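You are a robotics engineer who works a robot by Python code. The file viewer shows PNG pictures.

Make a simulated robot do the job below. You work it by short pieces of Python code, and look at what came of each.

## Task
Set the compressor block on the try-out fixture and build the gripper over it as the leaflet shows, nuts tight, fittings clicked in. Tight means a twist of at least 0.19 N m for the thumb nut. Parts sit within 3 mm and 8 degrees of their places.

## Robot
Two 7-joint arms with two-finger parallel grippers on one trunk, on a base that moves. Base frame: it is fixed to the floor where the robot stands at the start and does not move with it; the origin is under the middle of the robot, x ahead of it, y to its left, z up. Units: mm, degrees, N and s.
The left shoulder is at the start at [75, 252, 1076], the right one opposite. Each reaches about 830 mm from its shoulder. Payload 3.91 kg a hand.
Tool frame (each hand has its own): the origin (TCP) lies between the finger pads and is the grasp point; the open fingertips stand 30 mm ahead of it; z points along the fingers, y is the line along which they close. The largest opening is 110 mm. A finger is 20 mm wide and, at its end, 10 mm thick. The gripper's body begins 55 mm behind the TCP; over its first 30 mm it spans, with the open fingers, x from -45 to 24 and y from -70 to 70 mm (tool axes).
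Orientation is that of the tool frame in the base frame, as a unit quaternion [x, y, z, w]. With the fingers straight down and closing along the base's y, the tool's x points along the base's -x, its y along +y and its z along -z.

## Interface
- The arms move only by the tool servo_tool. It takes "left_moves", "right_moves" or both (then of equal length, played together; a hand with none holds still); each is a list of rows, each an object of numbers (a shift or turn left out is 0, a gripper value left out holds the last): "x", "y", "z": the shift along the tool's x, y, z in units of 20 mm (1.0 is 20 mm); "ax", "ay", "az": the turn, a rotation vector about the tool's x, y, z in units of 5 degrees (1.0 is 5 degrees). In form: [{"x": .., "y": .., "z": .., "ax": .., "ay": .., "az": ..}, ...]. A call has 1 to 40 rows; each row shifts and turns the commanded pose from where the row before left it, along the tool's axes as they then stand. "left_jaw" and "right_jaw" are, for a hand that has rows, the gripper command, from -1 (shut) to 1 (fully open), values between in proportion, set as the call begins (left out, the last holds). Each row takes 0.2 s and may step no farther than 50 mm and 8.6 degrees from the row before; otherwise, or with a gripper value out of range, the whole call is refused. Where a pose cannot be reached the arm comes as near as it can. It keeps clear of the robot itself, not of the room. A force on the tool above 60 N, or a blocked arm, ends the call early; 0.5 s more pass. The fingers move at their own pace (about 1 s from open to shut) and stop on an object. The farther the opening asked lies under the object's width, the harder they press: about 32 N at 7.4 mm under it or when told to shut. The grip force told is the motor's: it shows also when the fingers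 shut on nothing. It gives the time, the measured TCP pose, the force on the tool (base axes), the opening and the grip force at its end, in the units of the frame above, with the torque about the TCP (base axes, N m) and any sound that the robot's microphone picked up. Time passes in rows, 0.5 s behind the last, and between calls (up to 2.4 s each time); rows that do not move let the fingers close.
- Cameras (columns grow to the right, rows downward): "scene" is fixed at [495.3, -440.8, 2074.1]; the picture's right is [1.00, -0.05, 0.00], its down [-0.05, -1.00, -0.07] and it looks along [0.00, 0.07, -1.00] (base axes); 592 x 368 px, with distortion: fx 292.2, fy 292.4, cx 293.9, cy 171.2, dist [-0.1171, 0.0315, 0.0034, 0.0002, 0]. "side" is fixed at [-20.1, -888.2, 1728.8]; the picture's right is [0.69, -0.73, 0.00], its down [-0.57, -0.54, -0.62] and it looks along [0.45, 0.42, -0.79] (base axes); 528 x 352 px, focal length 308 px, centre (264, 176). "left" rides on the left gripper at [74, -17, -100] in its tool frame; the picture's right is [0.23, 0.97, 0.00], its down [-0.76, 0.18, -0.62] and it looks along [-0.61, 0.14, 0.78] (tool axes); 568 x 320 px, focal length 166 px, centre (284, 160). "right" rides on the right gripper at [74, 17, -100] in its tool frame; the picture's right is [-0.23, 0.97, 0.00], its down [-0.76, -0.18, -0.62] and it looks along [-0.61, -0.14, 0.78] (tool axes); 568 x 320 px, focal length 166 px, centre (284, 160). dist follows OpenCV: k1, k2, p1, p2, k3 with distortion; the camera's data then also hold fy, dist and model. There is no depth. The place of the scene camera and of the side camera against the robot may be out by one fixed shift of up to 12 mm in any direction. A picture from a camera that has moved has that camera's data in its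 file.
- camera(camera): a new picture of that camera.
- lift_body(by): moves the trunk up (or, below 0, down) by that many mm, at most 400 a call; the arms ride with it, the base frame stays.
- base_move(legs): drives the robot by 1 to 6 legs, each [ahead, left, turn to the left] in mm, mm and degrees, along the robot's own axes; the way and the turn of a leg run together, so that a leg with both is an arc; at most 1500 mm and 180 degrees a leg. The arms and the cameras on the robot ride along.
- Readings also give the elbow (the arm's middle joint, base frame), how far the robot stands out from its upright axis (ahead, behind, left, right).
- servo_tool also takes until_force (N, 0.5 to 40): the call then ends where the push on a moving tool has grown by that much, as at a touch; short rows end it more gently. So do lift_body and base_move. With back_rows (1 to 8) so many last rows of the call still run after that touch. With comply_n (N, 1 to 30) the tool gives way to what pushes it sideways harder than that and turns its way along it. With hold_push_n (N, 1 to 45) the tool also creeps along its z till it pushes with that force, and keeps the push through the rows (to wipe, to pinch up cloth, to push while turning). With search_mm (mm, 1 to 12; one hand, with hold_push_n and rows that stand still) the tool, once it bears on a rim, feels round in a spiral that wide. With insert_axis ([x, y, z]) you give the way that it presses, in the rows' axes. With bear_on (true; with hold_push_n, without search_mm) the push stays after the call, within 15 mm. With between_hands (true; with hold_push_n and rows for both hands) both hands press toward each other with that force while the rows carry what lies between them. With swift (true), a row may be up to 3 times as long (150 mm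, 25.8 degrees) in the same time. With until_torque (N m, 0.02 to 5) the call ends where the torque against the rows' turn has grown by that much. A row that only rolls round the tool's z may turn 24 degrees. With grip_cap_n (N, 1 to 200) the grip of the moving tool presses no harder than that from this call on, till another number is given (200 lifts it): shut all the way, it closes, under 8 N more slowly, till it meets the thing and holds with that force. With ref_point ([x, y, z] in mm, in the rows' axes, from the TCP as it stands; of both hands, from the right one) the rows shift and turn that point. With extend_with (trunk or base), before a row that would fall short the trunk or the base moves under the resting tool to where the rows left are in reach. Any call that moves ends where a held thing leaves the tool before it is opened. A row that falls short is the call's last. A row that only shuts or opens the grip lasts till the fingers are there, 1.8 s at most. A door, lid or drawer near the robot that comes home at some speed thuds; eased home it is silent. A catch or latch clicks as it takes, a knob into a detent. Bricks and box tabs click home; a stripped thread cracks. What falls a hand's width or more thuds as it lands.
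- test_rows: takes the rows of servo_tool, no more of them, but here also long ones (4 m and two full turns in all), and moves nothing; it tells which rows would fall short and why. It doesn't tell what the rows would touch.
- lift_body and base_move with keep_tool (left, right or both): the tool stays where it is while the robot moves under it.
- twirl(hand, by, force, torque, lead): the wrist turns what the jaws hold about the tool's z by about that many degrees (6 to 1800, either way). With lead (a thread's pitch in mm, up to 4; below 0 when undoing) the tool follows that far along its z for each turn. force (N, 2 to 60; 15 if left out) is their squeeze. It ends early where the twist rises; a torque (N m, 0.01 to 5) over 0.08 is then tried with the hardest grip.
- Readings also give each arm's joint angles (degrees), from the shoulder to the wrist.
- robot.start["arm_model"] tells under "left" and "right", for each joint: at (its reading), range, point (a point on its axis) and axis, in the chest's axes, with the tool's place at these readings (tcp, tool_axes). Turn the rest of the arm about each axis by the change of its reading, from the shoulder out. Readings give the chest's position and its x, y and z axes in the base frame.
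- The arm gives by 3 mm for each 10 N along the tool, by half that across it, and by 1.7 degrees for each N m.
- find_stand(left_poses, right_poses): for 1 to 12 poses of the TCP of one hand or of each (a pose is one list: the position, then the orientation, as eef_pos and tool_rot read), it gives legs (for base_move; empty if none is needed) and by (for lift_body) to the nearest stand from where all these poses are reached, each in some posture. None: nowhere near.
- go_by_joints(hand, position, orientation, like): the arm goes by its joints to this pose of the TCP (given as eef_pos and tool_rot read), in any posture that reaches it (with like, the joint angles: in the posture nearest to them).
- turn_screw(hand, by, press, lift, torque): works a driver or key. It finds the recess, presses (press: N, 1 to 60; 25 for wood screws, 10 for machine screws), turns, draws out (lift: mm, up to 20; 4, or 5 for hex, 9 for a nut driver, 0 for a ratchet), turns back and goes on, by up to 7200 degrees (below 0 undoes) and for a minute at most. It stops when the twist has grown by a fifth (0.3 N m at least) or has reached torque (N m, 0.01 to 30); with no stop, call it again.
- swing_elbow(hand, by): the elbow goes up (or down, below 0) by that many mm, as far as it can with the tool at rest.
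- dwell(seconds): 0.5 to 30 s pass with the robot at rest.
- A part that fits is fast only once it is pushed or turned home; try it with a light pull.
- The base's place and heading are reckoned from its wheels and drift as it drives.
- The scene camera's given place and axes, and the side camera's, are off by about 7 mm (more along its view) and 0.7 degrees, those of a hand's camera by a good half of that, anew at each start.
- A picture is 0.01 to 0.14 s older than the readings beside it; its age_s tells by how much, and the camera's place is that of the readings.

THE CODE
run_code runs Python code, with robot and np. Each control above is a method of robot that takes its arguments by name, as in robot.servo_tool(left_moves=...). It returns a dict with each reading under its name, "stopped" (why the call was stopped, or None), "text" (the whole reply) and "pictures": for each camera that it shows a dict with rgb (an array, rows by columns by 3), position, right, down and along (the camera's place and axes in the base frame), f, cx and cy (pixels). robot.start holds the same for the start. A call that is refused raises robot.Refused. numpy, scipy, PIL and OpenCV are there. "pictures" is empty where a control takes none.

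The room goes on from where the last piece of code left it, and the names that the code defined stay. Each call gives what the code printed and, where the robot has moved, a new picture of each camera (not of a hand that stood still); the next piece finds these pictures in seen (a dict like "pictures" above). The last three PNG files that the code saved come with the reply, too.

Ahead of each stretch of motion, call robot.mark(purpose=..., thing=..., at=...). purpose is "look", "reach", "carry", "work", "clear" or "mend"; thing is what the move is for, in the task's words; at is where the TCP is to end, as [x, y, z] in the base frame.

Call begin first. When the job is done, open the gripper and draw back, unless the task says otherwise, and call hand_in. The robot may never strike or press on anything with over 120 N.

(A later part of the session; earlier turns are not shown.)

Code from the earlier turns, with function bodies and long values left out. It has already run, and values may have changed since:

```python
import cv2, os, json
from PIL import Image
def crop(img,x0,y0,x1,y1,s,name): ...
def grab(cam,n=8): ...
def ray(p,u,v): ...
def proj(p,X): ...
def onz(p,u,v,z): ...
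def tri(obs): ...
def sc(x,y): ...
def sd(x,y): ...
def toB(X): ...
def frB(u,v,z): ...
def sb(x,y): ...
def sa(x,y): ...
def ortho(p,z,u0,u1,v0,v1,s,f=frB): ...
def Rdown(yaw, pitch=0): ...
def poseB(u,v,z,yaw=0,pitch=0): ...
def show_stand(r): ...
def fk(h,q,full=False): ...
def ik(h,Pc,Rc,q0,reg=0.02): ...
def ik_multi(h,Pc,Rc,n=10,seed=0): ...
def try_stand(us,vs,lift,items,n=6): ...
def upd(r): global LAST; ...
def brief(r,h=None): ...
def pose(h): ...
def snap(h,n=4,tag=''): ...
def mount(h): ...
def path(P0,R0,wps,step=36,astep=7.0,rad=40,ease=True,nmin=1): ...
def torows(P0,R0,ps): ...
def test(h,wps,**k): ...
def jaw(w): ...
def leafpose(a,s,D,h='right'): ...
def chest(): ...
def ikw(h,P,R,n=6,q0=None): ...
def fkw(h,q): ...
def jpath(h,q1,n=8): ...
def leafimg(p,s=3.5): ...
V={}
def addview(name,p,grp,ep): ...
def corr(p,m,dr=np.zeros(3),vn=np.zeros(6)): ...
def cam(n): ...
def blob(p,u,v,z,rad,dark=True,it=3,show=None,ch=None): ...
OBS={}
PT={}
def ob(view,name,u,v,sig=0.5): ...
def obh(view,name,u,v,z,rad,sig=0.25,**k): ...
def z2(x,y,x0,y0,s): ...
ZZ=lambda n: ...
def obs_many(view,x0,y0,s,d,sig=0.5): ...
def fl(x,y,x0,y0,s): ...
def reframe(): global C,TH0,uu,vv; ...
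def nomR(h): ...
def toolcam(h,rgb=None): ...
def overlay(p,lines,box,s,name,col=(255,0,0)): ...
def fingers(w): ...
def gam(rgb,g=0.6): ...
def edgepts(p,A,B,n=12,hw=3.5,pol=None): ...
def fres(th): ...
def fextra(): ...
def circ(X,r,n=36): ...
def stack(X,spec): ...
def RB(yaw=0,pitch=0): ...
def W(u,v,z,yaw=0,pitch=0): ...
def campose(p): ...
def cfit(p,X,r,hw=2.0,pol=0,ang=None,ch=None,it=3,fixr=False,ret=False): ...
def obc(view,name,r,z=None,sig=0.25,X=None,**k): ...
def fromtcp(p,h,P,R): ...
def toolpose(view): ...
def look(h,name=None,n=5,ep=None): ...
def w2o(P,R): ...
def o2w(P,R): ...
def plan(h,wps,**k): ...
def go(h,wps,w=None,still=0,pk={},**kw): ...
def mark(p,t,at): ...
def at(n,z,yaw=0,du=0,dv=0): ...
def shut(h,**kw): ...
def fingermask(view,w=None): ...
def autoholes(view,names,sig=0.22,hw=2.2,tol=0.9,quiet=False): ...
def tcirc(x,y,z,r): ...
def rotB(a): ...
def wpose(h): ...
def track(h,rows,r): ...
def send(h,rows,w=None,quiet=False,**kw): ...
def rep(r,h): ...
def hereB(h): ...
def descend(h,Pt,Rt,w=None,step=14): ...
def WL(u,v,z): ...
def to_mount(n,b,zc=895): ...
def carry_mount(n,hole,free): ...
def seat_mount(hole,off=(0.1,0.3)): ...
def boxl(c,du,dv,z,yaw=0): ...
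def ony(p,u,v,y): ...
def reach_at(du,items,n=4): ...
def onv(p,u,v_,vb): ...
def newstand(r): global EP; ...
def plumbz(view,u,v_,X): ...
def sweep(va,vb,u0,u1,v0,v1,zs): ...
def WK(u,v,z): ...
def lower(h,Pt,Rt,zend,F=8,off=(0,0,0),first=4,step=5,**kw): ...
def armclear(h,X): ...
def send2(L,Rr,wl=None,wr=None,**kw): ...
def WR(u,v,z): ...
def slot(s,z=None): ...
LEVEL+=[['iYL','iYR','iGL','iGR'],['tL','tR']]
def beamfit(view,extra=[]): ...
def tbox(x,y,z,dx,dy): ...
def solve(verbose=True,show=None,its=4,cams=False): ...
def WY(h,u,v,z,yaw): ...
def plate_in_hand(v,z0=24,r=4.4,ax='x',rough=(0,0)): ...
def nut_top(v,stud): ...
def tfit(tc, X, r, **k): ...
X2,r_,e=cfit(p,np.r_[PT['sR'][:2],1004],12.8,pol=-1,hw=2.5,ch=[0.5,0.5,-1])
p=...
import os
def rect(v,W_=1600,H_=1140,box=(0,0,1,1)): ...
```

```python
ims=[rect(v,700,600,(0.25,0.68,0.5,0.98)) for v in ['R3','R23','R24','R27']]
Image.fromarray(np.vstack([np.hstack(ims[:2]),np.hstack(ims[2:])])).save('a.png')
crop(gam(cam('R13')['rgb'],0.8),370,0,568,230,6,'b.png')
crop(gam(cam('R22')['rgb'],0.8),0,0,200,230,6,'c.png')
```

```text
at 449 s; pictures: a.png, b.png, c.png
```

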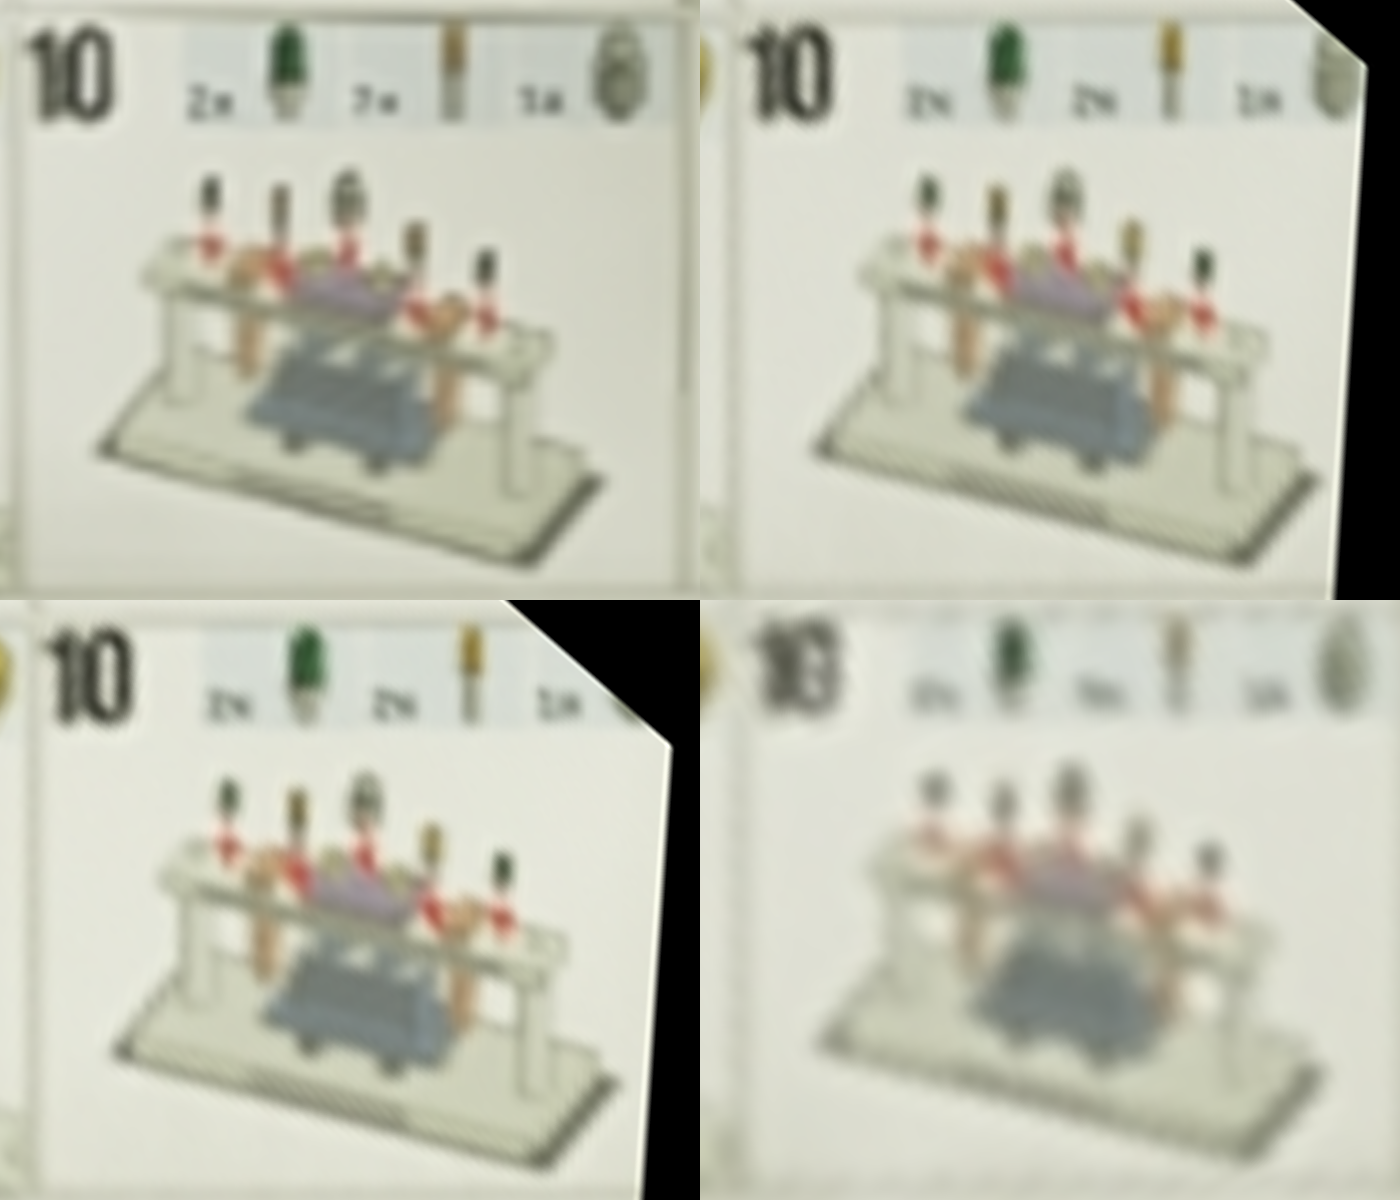

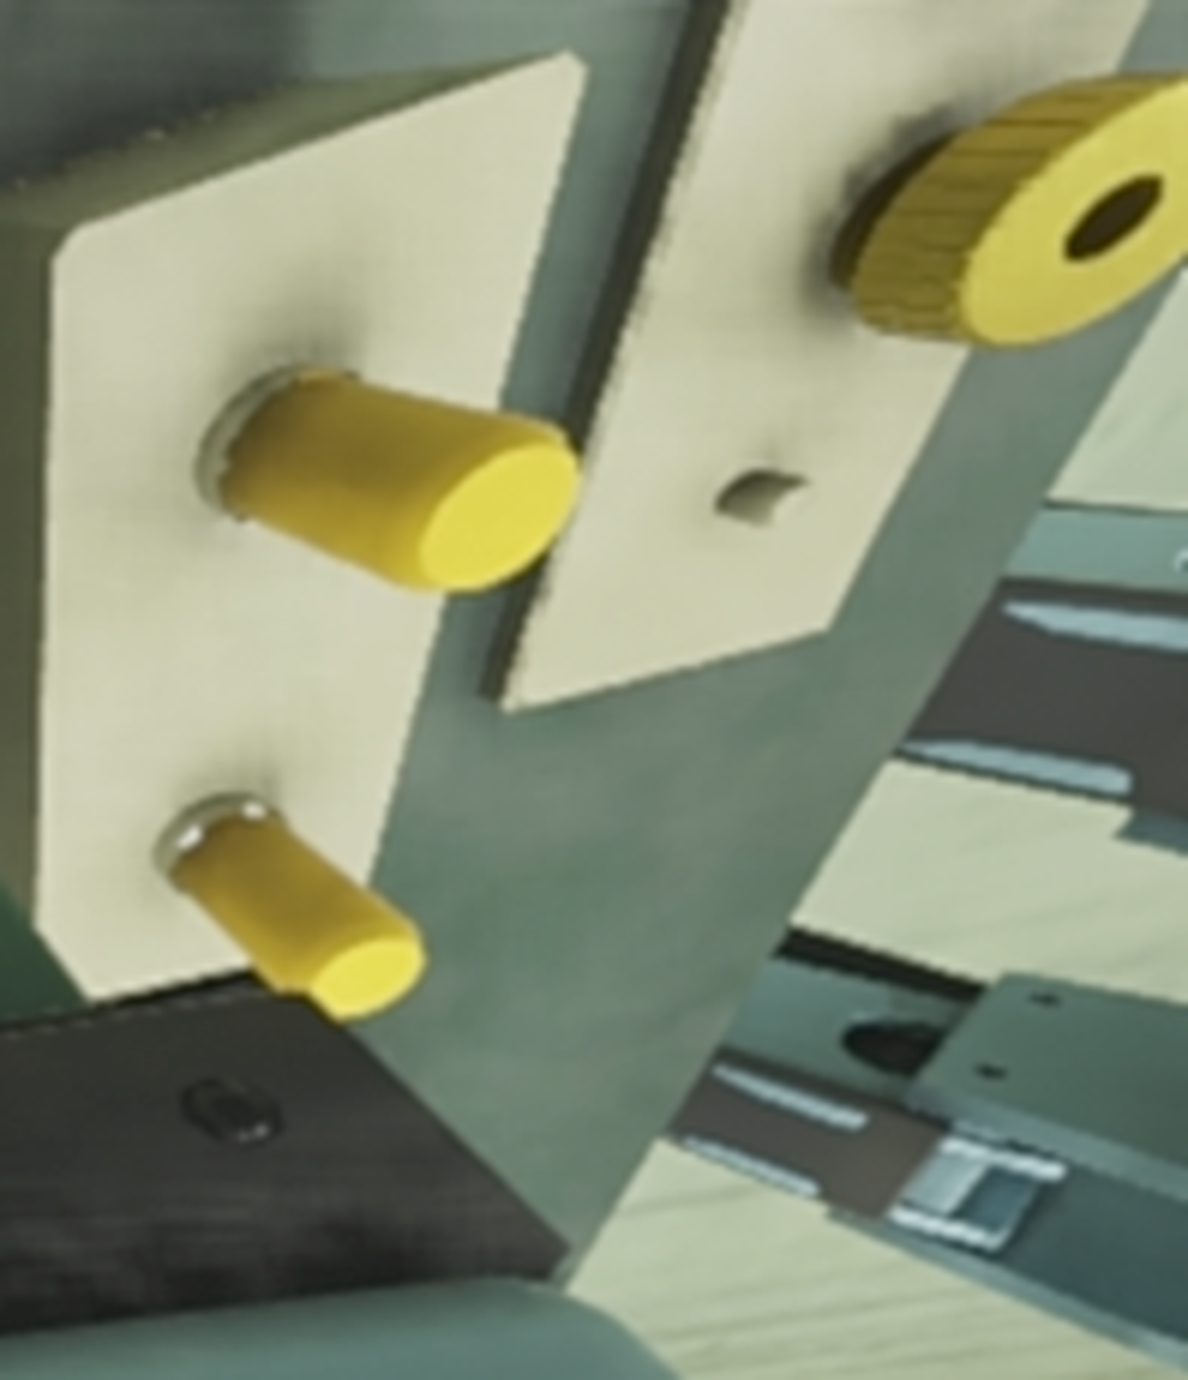

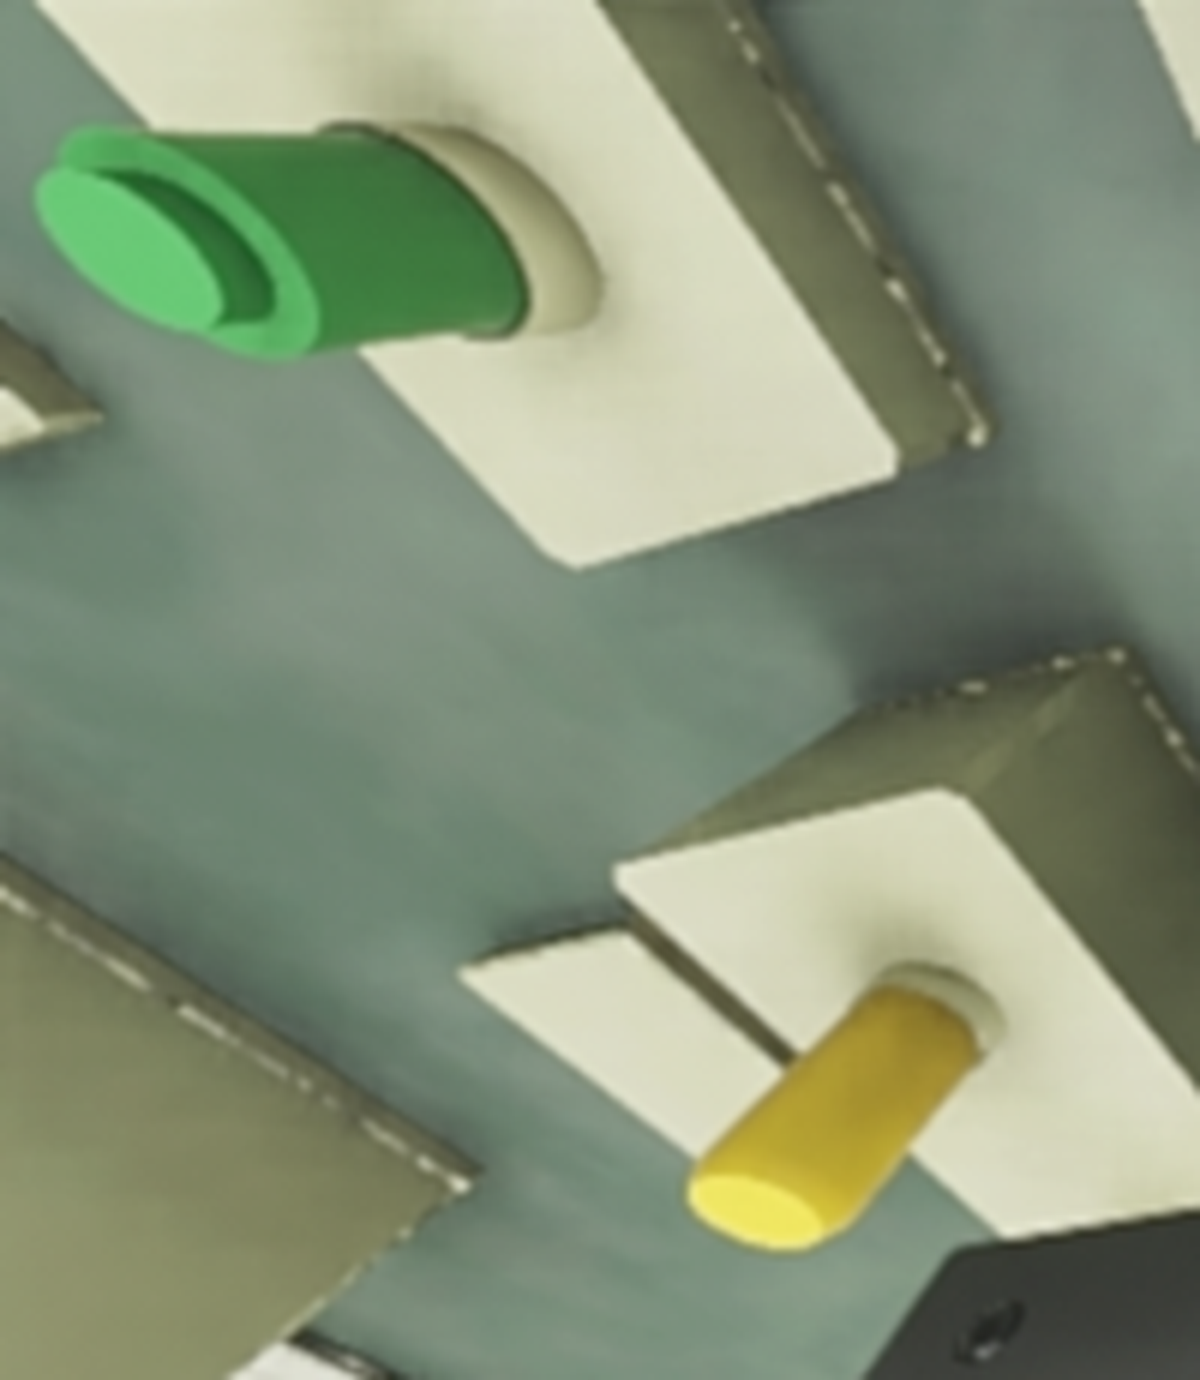

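```python
obs_many('R4',140,0,7,dict(y1=(1197,95),y2=(860,203),g1=(462,327),g2=(211,402)),0.3)
obs_many('R1',255,55,10,dict(y1=(1120,520),y2=(862,578),g1=(478,603),g2=(258,655)),0.45)
obs_many('R21',0,0,5,dict(g1=(465,187),y2=(800,828)),0.4)
obs_many('R13',370,0,6,dict(y2=(499,513),y1=(367,977)),0.4)
obs_many('R22',0,0,6,dict(g1=(130,248),y2=(757,1212)),0.4)
print([k for k in OBS if k[1]=='silver'])
solve(show=['y1','y2','g1','g2','silver'])
p=cam('R22'); 
for n,c in [('g1',[-1,2,-1]),('y2',[0.5,0.5,0])]:
    X,r_,e=cfit(p,PT[n],6,hw=2,pol=-1,ch=c if n=='y2' else [0,1,0]); print(n,toB(X),r_,e)
crop(gam(cam('R17')['rgb'],0.8),60,0,260,100,6,'b.png')
crop(gam(cam('R12')['rgb'],0.8),0,40,190,160,7,'c.png')
```

```text
[('scene', 'silver'), ('side', 'silver'), ('R1', 'silver')]
drift [-0.56 -1.98 -0.19] chi2 355.7 dof 778 last view R27 [-0.44 -0.41  0.33 -0.02  0.01 -0.01]
g1 [ -15.4 -428.8  830.3] [0.5 0.5 0.9]
g2 [ -15.9 -484.1  829.9] [0.6 1.1 2. ]
silver [-106.6 -448.2  832.9] [1.2 0.9 4.3]
y1 [ -15.4 -288.8  858.1] [0.4 0.4 0.9]
y2 [ -15.3 -344.9  857.7] [0.4 0.4 0.7]
g1 [ -15.09864384 -428.54831456  830.29025129] 5.084898794444793 0.05518090147540674
y2 [ -15.23434273 -344.8045444   857.69900611] 6.314401575155199 0.07494717297759075
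at 449 s; pictures: b.png, c.png
```

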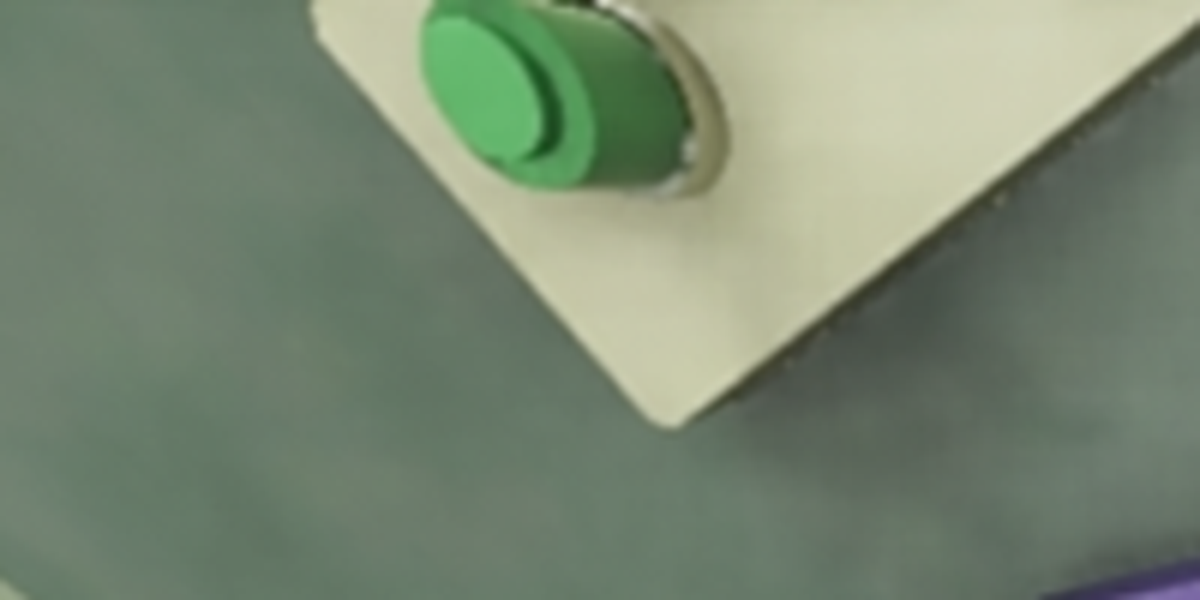

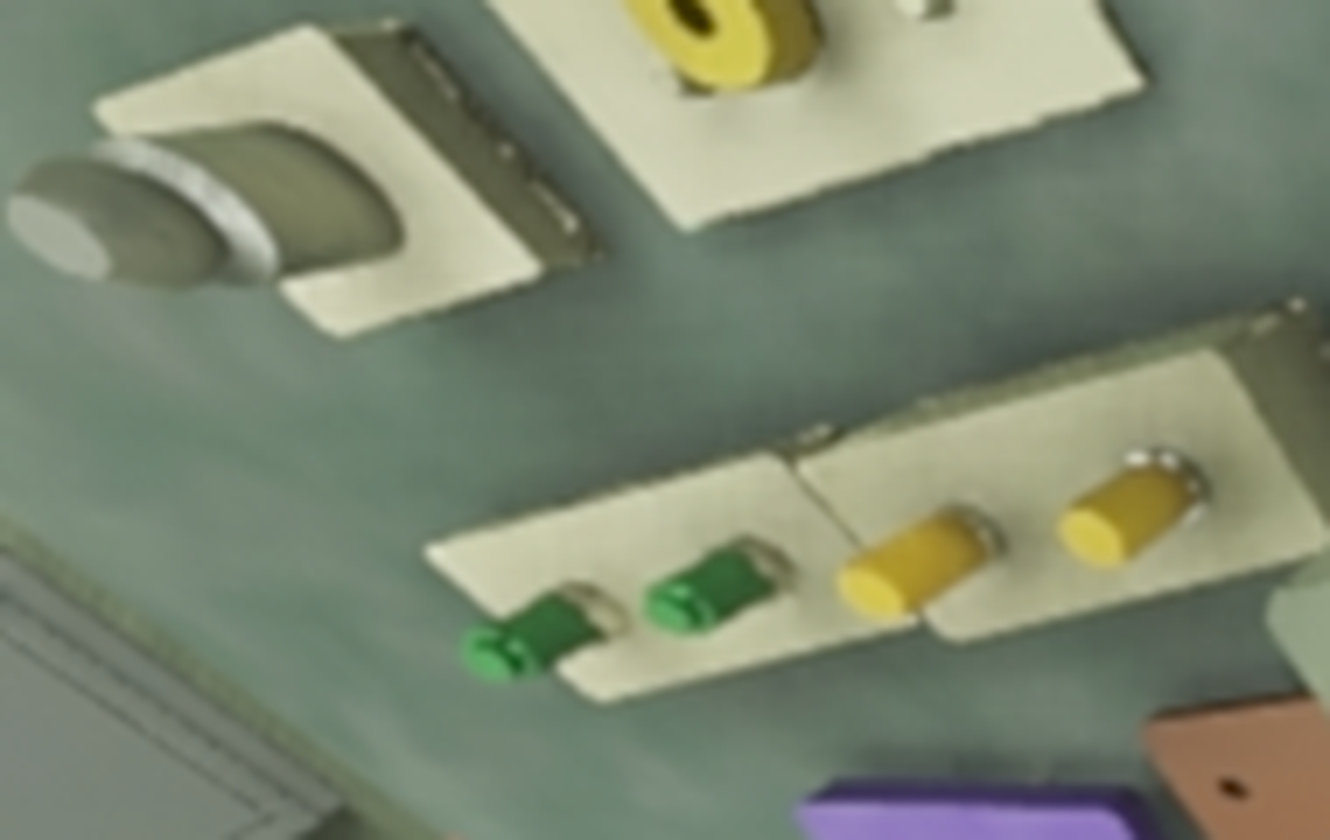

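```python
obs_many('R17',60,0,6,dict(g2=(481,89)),0.4)
obs_many('R12',0,40,7,dict(silver=(58,235),y1=(1090,535),y2=(872,589),g1=(671,609),g2=(487,655)),0.45)
solve(show=['y1','y2','g1','g2','silver'])
for v,X,xy in [('R22','g1',None)]:
    pass
# heights via plumb lines
def pz(v,x0,y0,s,xy,n): return np.round(plumbz(v,*z2(*xy,x0,y0,s),PT[n]),1)
print('g shoulder',pz('R22',0,0,6,(190,243),'g1'),'g collar top',pz('R22',0,0,6,(420,232),'g1'),'g base',pz('R22',0,0,6,(498,230),'g1'))
print('y base',pz('R13',370,0,6,(282,440),'y2'))
print('s shoulder',pz('R12',0,40,7,(175,210),'silver'),'s base',pz('R12',0,40,7,(318,190),'silver'))
SG=[(830.3,5.2),(826.3,5.2),(826.3,7),(802.5,7),(802.5,7.7),(795,7.7)]
SY=[(857.8,6.3),(854.5,7),(825,7),(821,7.6)]
SS=[(833,7.5),(826,10.5),(820,10.5),(818,14.5),(793,14.5)]
a=overlay(cam('R22'),stack(PT['g1'],SG),(0,0,120,75),10,None); b=overlay(cam('R13'),stack(PT['y2'],SY),(380,40,500,115),10,None)
Image.fromarray(np.vstack([a,b])).save('a.png')
overlay(cam('R12'),stack(PT['silver'],SS),(0,40,90,100),14,'b.png');
```

```text
drift [-0.55 -1.99 -0.19] chi2 368.8 dof 790 last view R27 [-0.42 -0.42  0.35 -0.02  0.01 -0.01]
g1 [ -15.2 -428.9  829.7] [0.5 0.5 0.8]
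g2 [ -15.4 -485.5  828.8] [0.6 0.6 1.2]
silver [-109.6 -448.9  844.5] [0.6 0.9 1.1]
y1 [ -15.3 -288.8  857.8] [0.4 0.4 0.8]
y2 [ -15.3 -344.8  857.3] [0.4 0.4 0.7]
g shoulder [825.8   0.1] g collar top [807.6   0.1] g base [800.    0.1]
y base [826.6   0.1]
s shoulder [825.3   0.9] s base [799.8   0.3]
at 449 s; pictures: a.png, b.png
```

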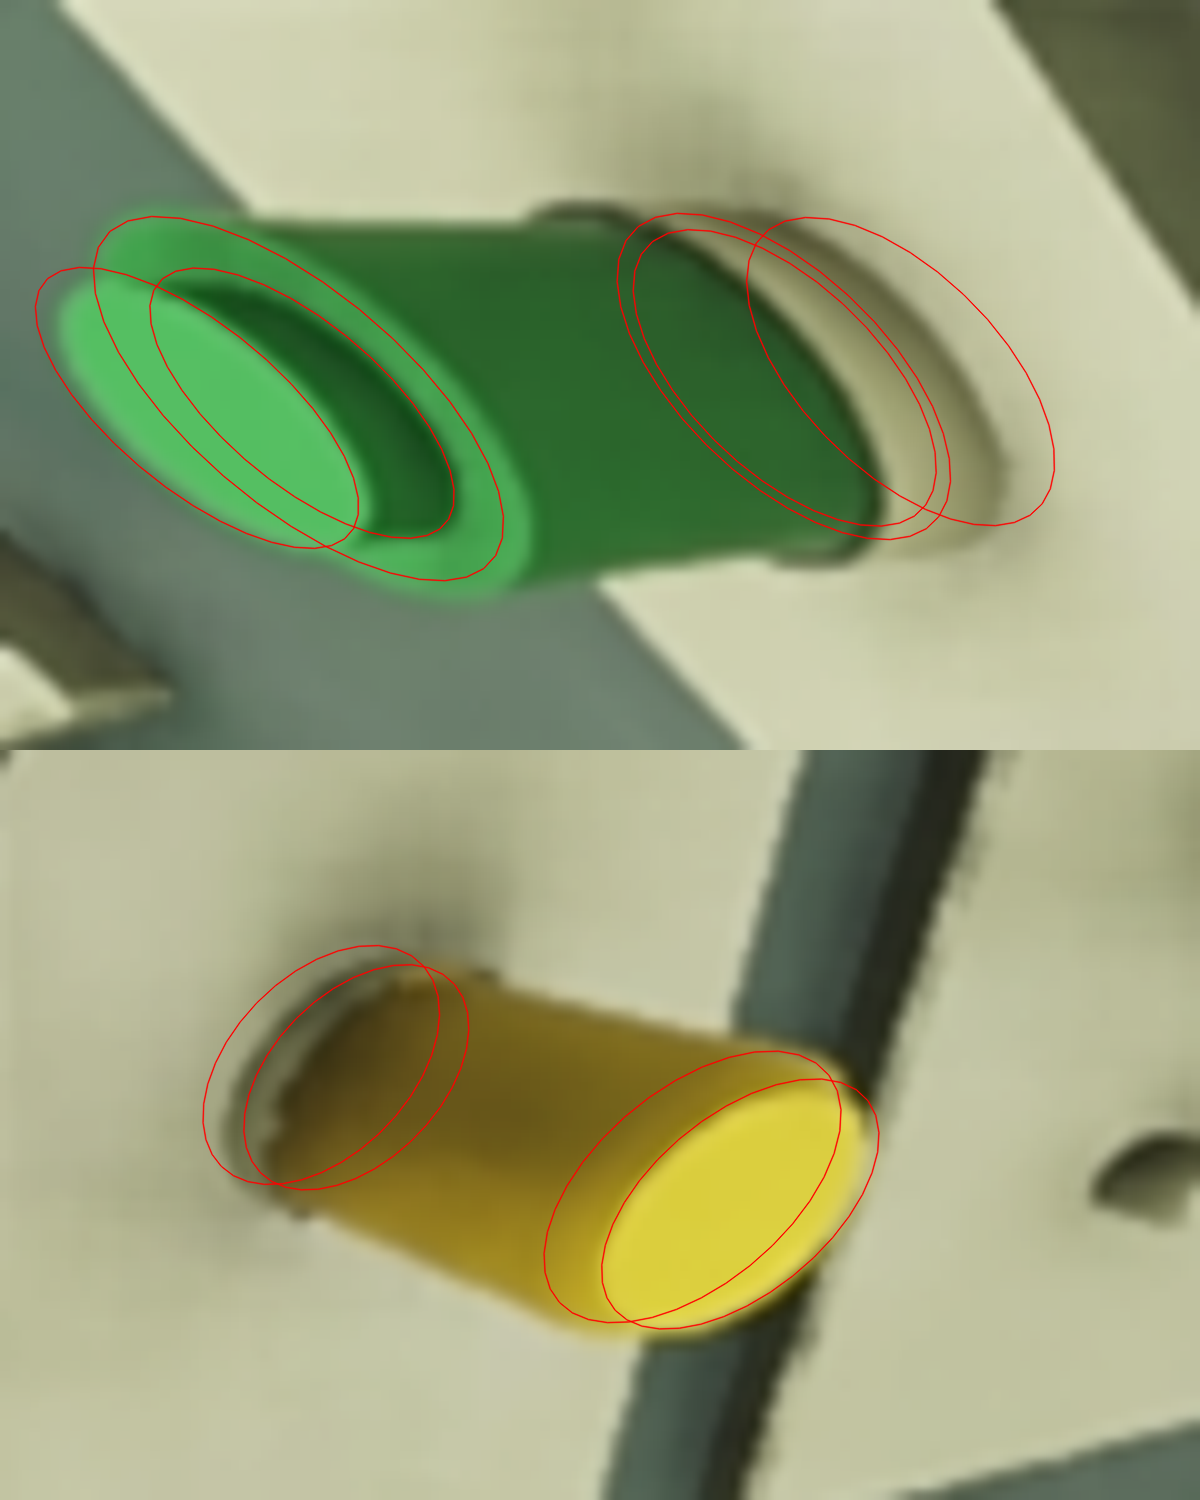

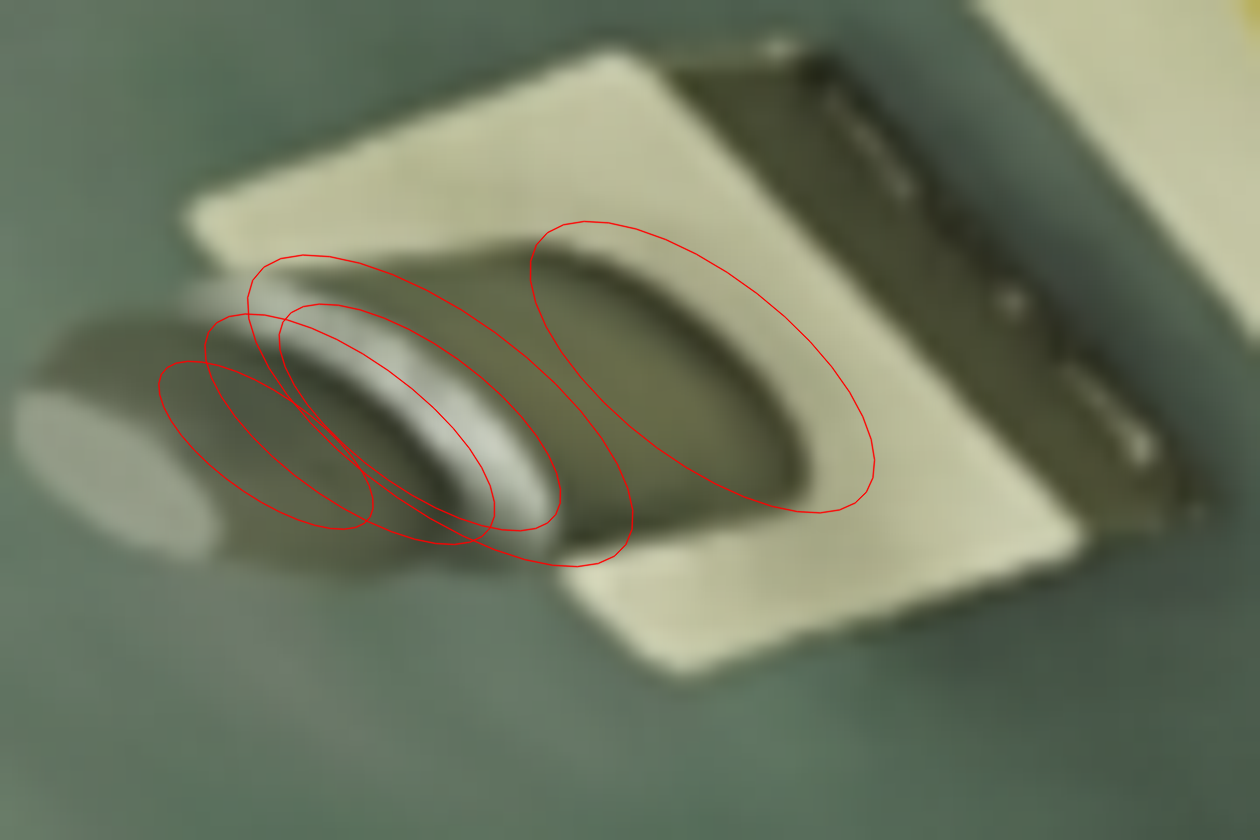

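```python
LEVEL.append(['g1','g2']); LEVEL.append(['y1','y2']); solve(show=['g1','g2','y1','y2'])
def WP(X,z,du=0,dv=0,yaw=90):
    b=toB(X); return WY('right',b[0]+du,b[1]+dv,z,yaw)
P0,R0=wpose('right'); b=toB(P0); print(b)
w1=[(frB(b[0],b[1],1050),R0),WY('right',-5,-215,1040,80),WP(PT['g1'],900),WP(PT['g1'],838)]
test('right',w1)
w2=w1+[WP(PT['g1'],885),WY('right',-5,-260,1050,90),WY('right',-1,-90,1085,90),WY('right',-1,80,1085,90),WP(PT['iGL'],1040),WP(PT['iGL'],999)]
test('right',w2,step=140,astep=25);
```

```text
drift [-0.56 -1.97 -0.2 ] chi2 370.6 dof 794 last view R27 [-0.42 -0.42  0.35 -0.02  0.01 -0.01]
g1 [ -15.1 -428.9  829.6] [0.5 0.4 0.8]
g2 [ -15.3 -485.   829.6] [0.5 0.5 0.8]
y1 [ -15.3 -288.8  857.5] [0.4 0.4 0.7]
y2 [ -15.2 -344.8  857.4] [0.4 0.4 0.7]
[  -0.61223468  -31.08837181 1020.58389117]
17 rows: every row is in reach
11 rows: every row is in reach
at 449 s; pictures: scene, side
```

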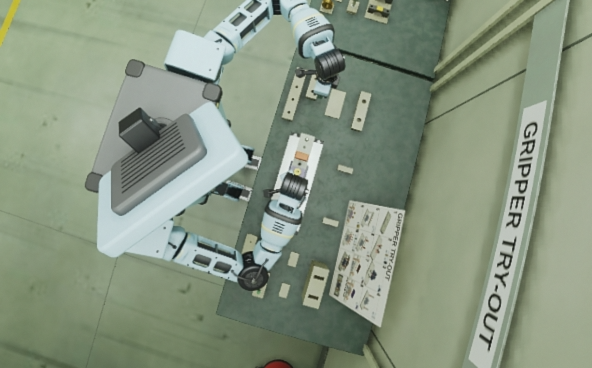

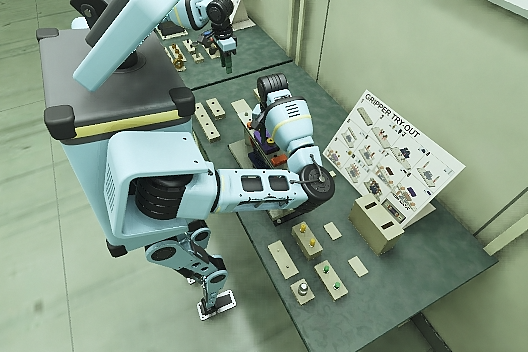

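```python
mark('reach','green fitting',np.r_[PT['g1'][:2],838])
w1=[(frB(b[0],b[1],1054),R0),WY('right',-5,-215,1040,80),WP(PT['g1'],905),WP(PT['g1'],838)]
r=go('right',w1,w=38.5)
v=look('right'); p=cam(v); P,R=toolpose(v); print(v,toB(P),R.inv().apply(PT['g1']-P).round(1))
SG=[(0,5.1),(-3.9,7.5),(-22,8),(-29.6,8)]
def prof(X,S): return stack(X,[(X[2]+dz,r_) for dz,r_ in S])
overlay(p,prof(PT['g1'],SG)+prof(PT['g2'],SG),(220,20,350,180),7,'a.png');
```

```text
t453.1 right B[ -16.1 -429.6  838.2] rot[ 0.4  0.1 89.5] F[-0.5  0.2 -0.1] T[ 0.   -0.03  0.01] w39.3 g0.1 q[ 62  72 -87 105  70 -63 -52] elb[-243. -574. 1175.] stop:
R28 [ -16.82701253 -429.39323164  838.26838041] [-0.5 -1.7  8.6]
at 453 s; pictures: scene, right, side, a.png
```

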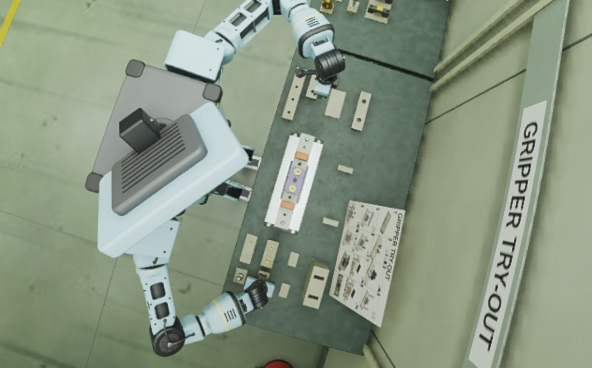

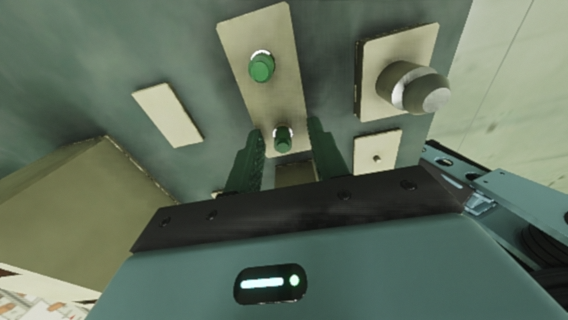

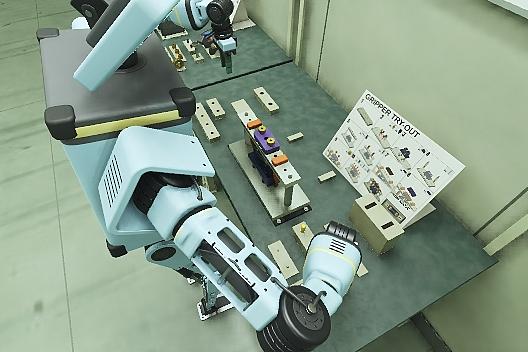

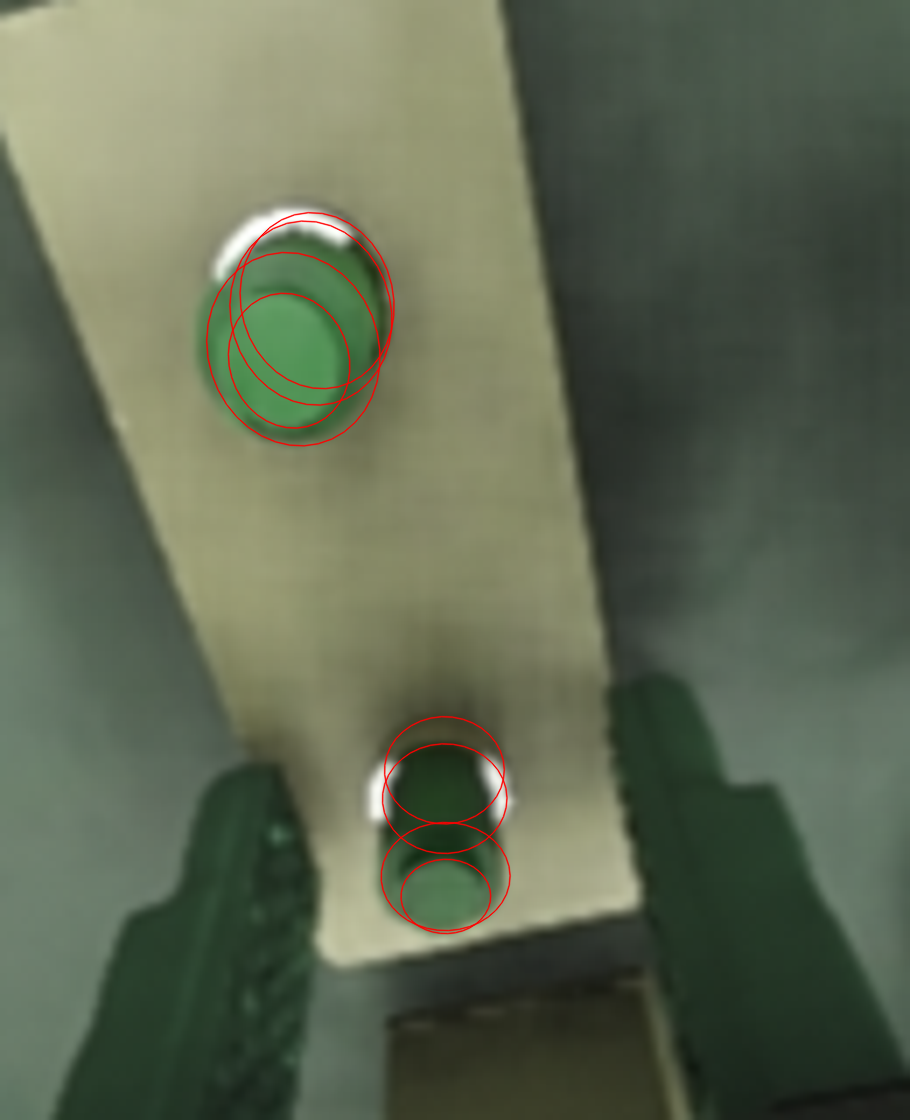

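```python
obs_many('R28',220,20,7,dict(g1=(444,895),g2=(283,357)),0.3)
obc('R28','silver',7.6,pol=-1,hw=2)
solve(show=['g1','g2','silver'])
p=cam('R28'); P,R=toolpose('R28'); d=R.inv().apply(PT['g1']-P); print(d.round(2))
SS=[(0,7.6),(-8,11),(-19,11),(-19,14),(-44.5,14)]
overlay(p,prof(PT['silver'],SS),(340,20,470,140),8,'b.png');
overlay(p,prof(PT['g1'],SG)+prof(PT['g2'],SG),(220,20,350,180),7,'a.png');
```

```text
R28 silver shift [-0.24 -0.62] r 7.01 e 0.07
drift [-0.53 -1.93 -0.2 ] chi2 371.4 dof 800 last view R28 [ 0.03  0.44 -0.23  0.01 -0.   -0.01]
  bad scene silver [-1.46  1.04]
g1 [ -15.2 -428.9  829.7] [0.4 0.4 0.7]
g2 [ -15.2 -485.1  829.7] [0.4 0.4 0.8]
silver [-109.7 -449.1  844.6] [0.5 0.5 0.8]
[ 0.02 -1.8   8.33]
at 453 s; pictures: b.png, a.png
```

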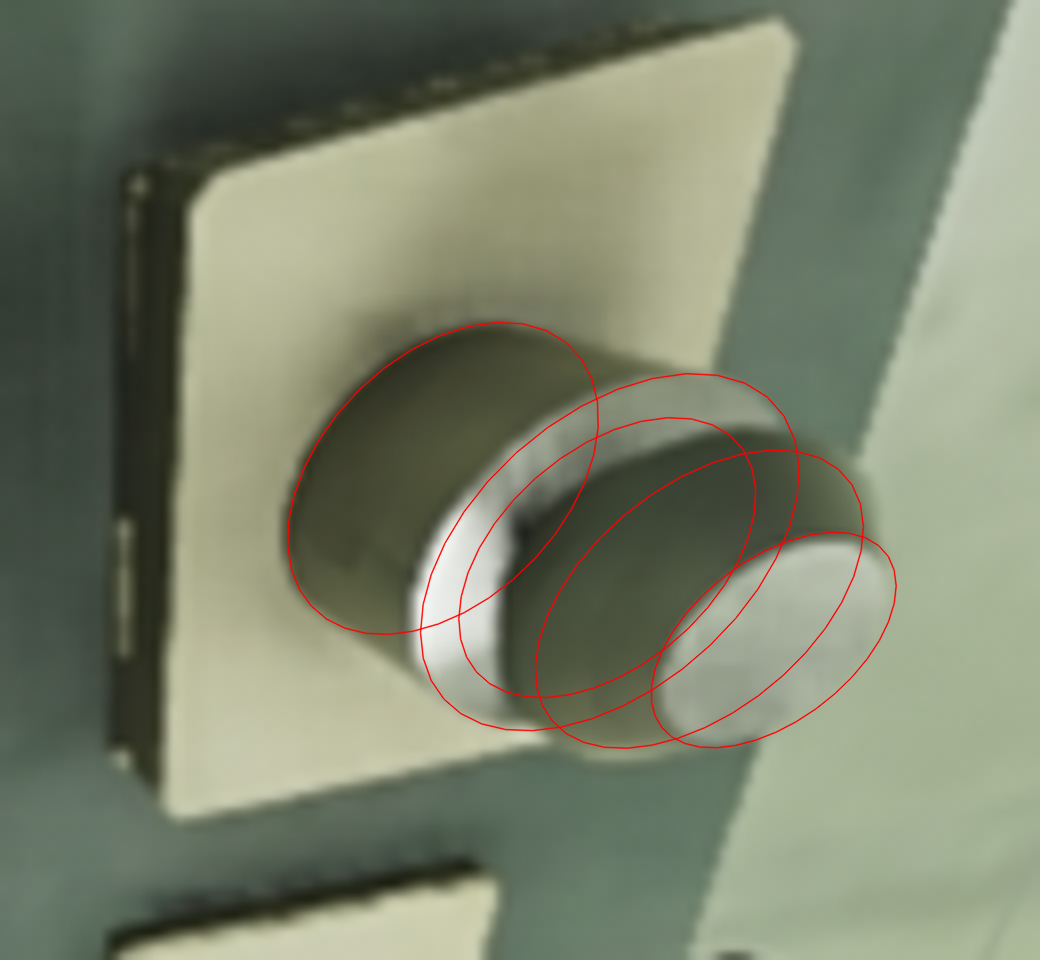

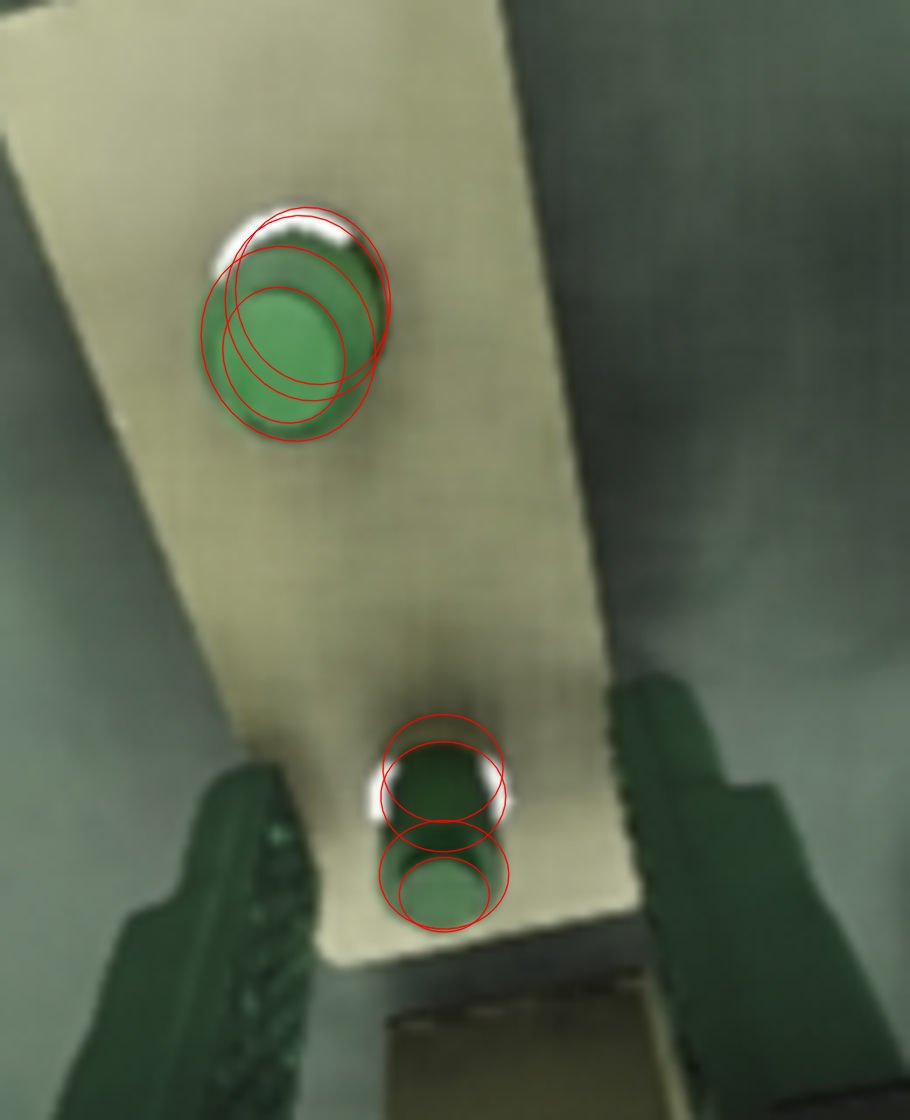

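```python
r=send('right',[dict(x=0.0,y=-0.085)],w=0)
if r['right_grip_force']<20: r=send('right',[{}])
if 11<r['right_width']<17.5:
    b=hereB('right')
    wps=[WP(PT['g1'],890),WY('right',-6,-255,1050,90),WY('right',-1,-90,1082,90),WY('right',-1,70,1082,90),WP(PT['iGL'],1058),WP(PT['iGL'],1029)]
    t=test('right',wps)
    if 'every row' in t['text']:
        mark('carry','green fitting',np.r_[PT['iGL'][:2],999])
        r=go('right',wps)
        v=look('right'); print(v); autoholes(v,['iYL','iGL','CH']); 
        crop(gam(cam(v)['rgb'],0.8),200,0,380,200,6,'a.png')
```

```text
t453.7 right B[ -15.1 -429.3  838.1] rot[ 0.4  0.1 90.2] F[ 0.3 -0.1  0.6] T[ 0.04 -0.02  0.03] w15.3 g31.8 q[ 62  71 -87 104  70 -63 -52] elb[-243. -572. 1174.] stop:
22 rows: every row is in reach
t458.5 right B[   1.2  135.3 1029.4] rot[ 0.3  0.  90.1] F[-0.5  0.5  0.6] T[ 0.02 -0.02 -0.03] w15.3 g31.9 q[ 88 -12 -85  77  79 -94  -2] elb[ -39. -171. 1204.] stop:
R29
R29 iYL d[ 1.  -0.9] r5.9 e0.06
at 459 s; pictures: scene, right, side, a.png
```

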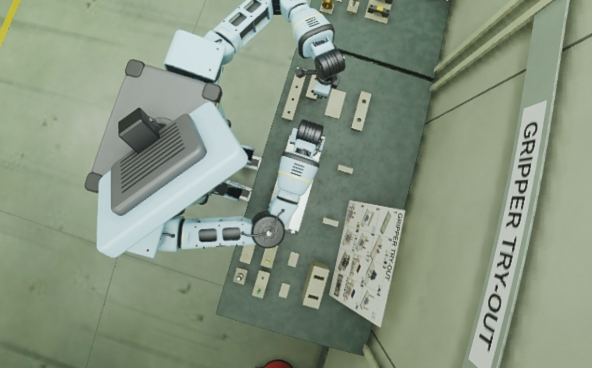

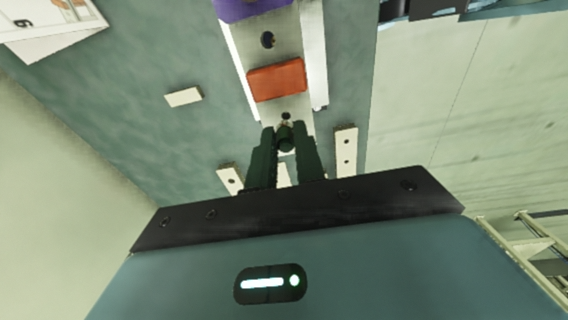

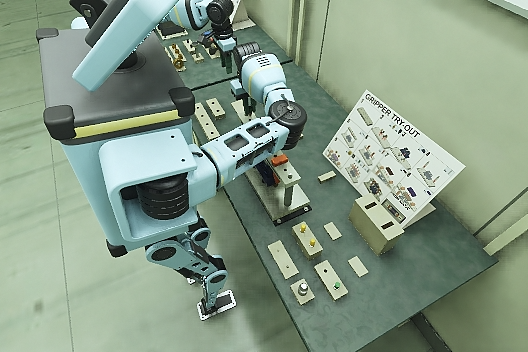

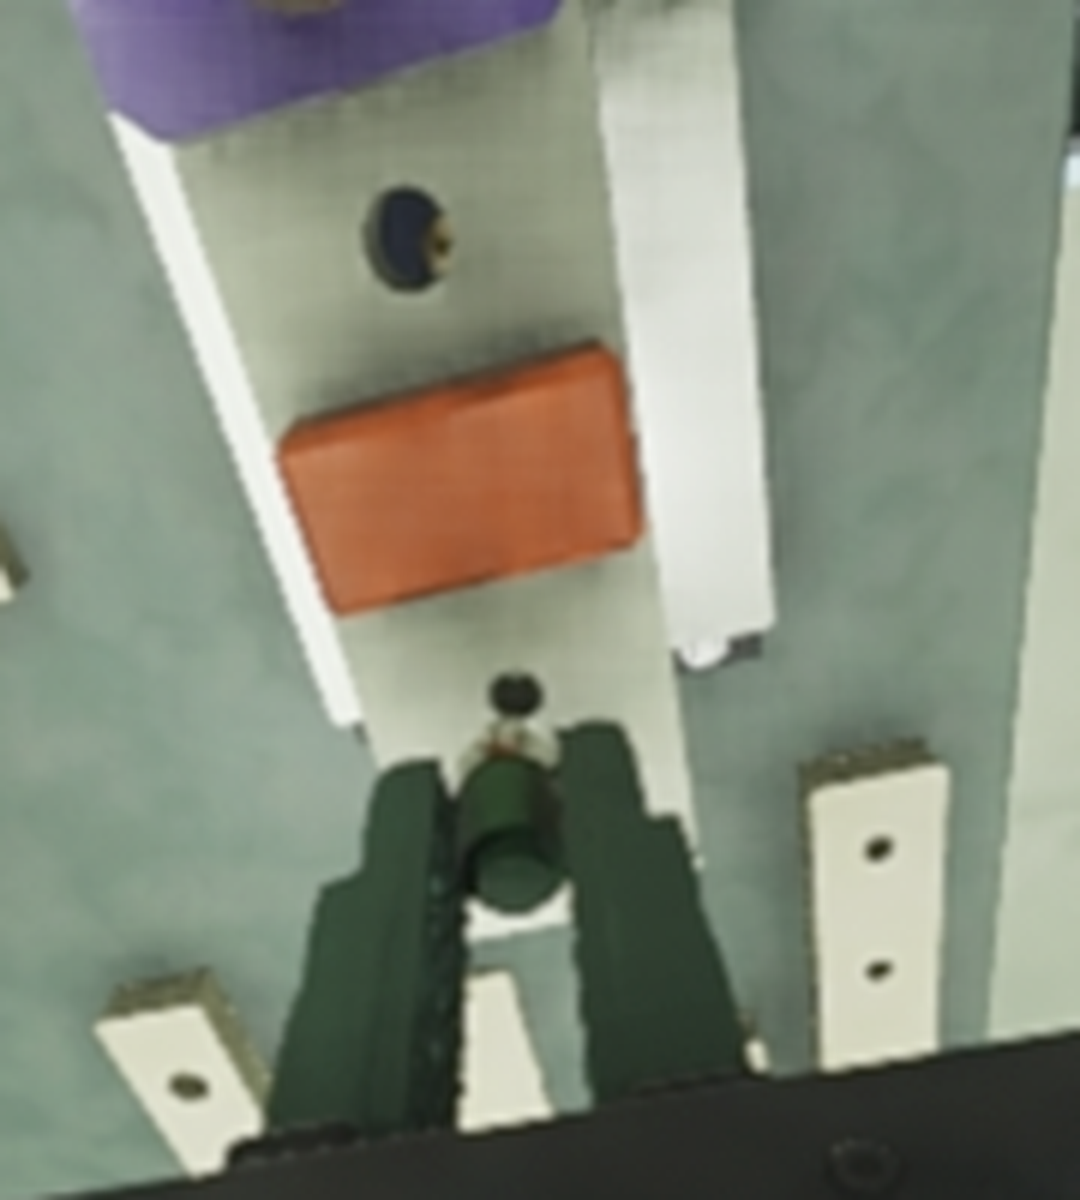

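```python
obc('R29','iGL',4.7,pol=1,hw=2)
vl=look('left'); print(vl); autoholes(vl,['iGL','iYL'])
solve(show=['iGL','iYL'])
p=cam('R29'); P,R=toolpose('R29'); print(toB(P),R.inv().apply(PT['iGL']-P).round(2))
def held(P,R,xy,ztop,S): return [P+R.apply(tcirc(xy[0],xy[1],ztop-dz,r_)) for dz,r_ in S]
SG2=SG+[(-45,4)]
L_=held(P,R,(0,0),8.3,SG2)+[circ(PT['iGL'],4.7)]
a=overlay(p,L_,(262,105,310,160),16,None); b_=overlay(dict(p,rgb=gam(p['rgb'],0.6)),[],(262,105,310,160),16,None); Image.fromarray(np.hstack([a,b_])).save('a.png')
pl=cam(vl); c=proj(pl,np.r_[PT['iGL'][:2],985])[0].round().astype(int); print(c)
bx=(max(c[0]-40,0),max(c[1]-35,0),c[0]+40,c[1]+35)
a=overlay(pl,L_,bx,10,None); b_=overlay(pl,[],bx,10,None); Image.fromarray(np.hstack([a,b_])).save('b.png')
```

```text
R29 iGL shift [ 1.07 -1.21] r 4.57 e 0.17
L47
L47 iGL d[ 0.9 -1.4] r4.9 e0.06; iYL(x) d[-2.5 -0.6] r6.1 e1.09
drift [-0.52 -1.89 -0.2 ] chi2 376.8 dof 806 last view L47 [-0.17  0.53 -0.47  0.05  0.01 -0.01]
  bad scene silver [-1.46  1.04]
iGL [ -0.7 134.7 961.3] [0.4 0.3 0.6]
iYL [ -0.7  66.9 961.3] [0.4 0.3 0.6]
[   0.67255364  134.29238468 1029.62745464] [-0.27  1.21 68.31]
[104  64]
at 459 s; pictures: a.png, b.png
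```

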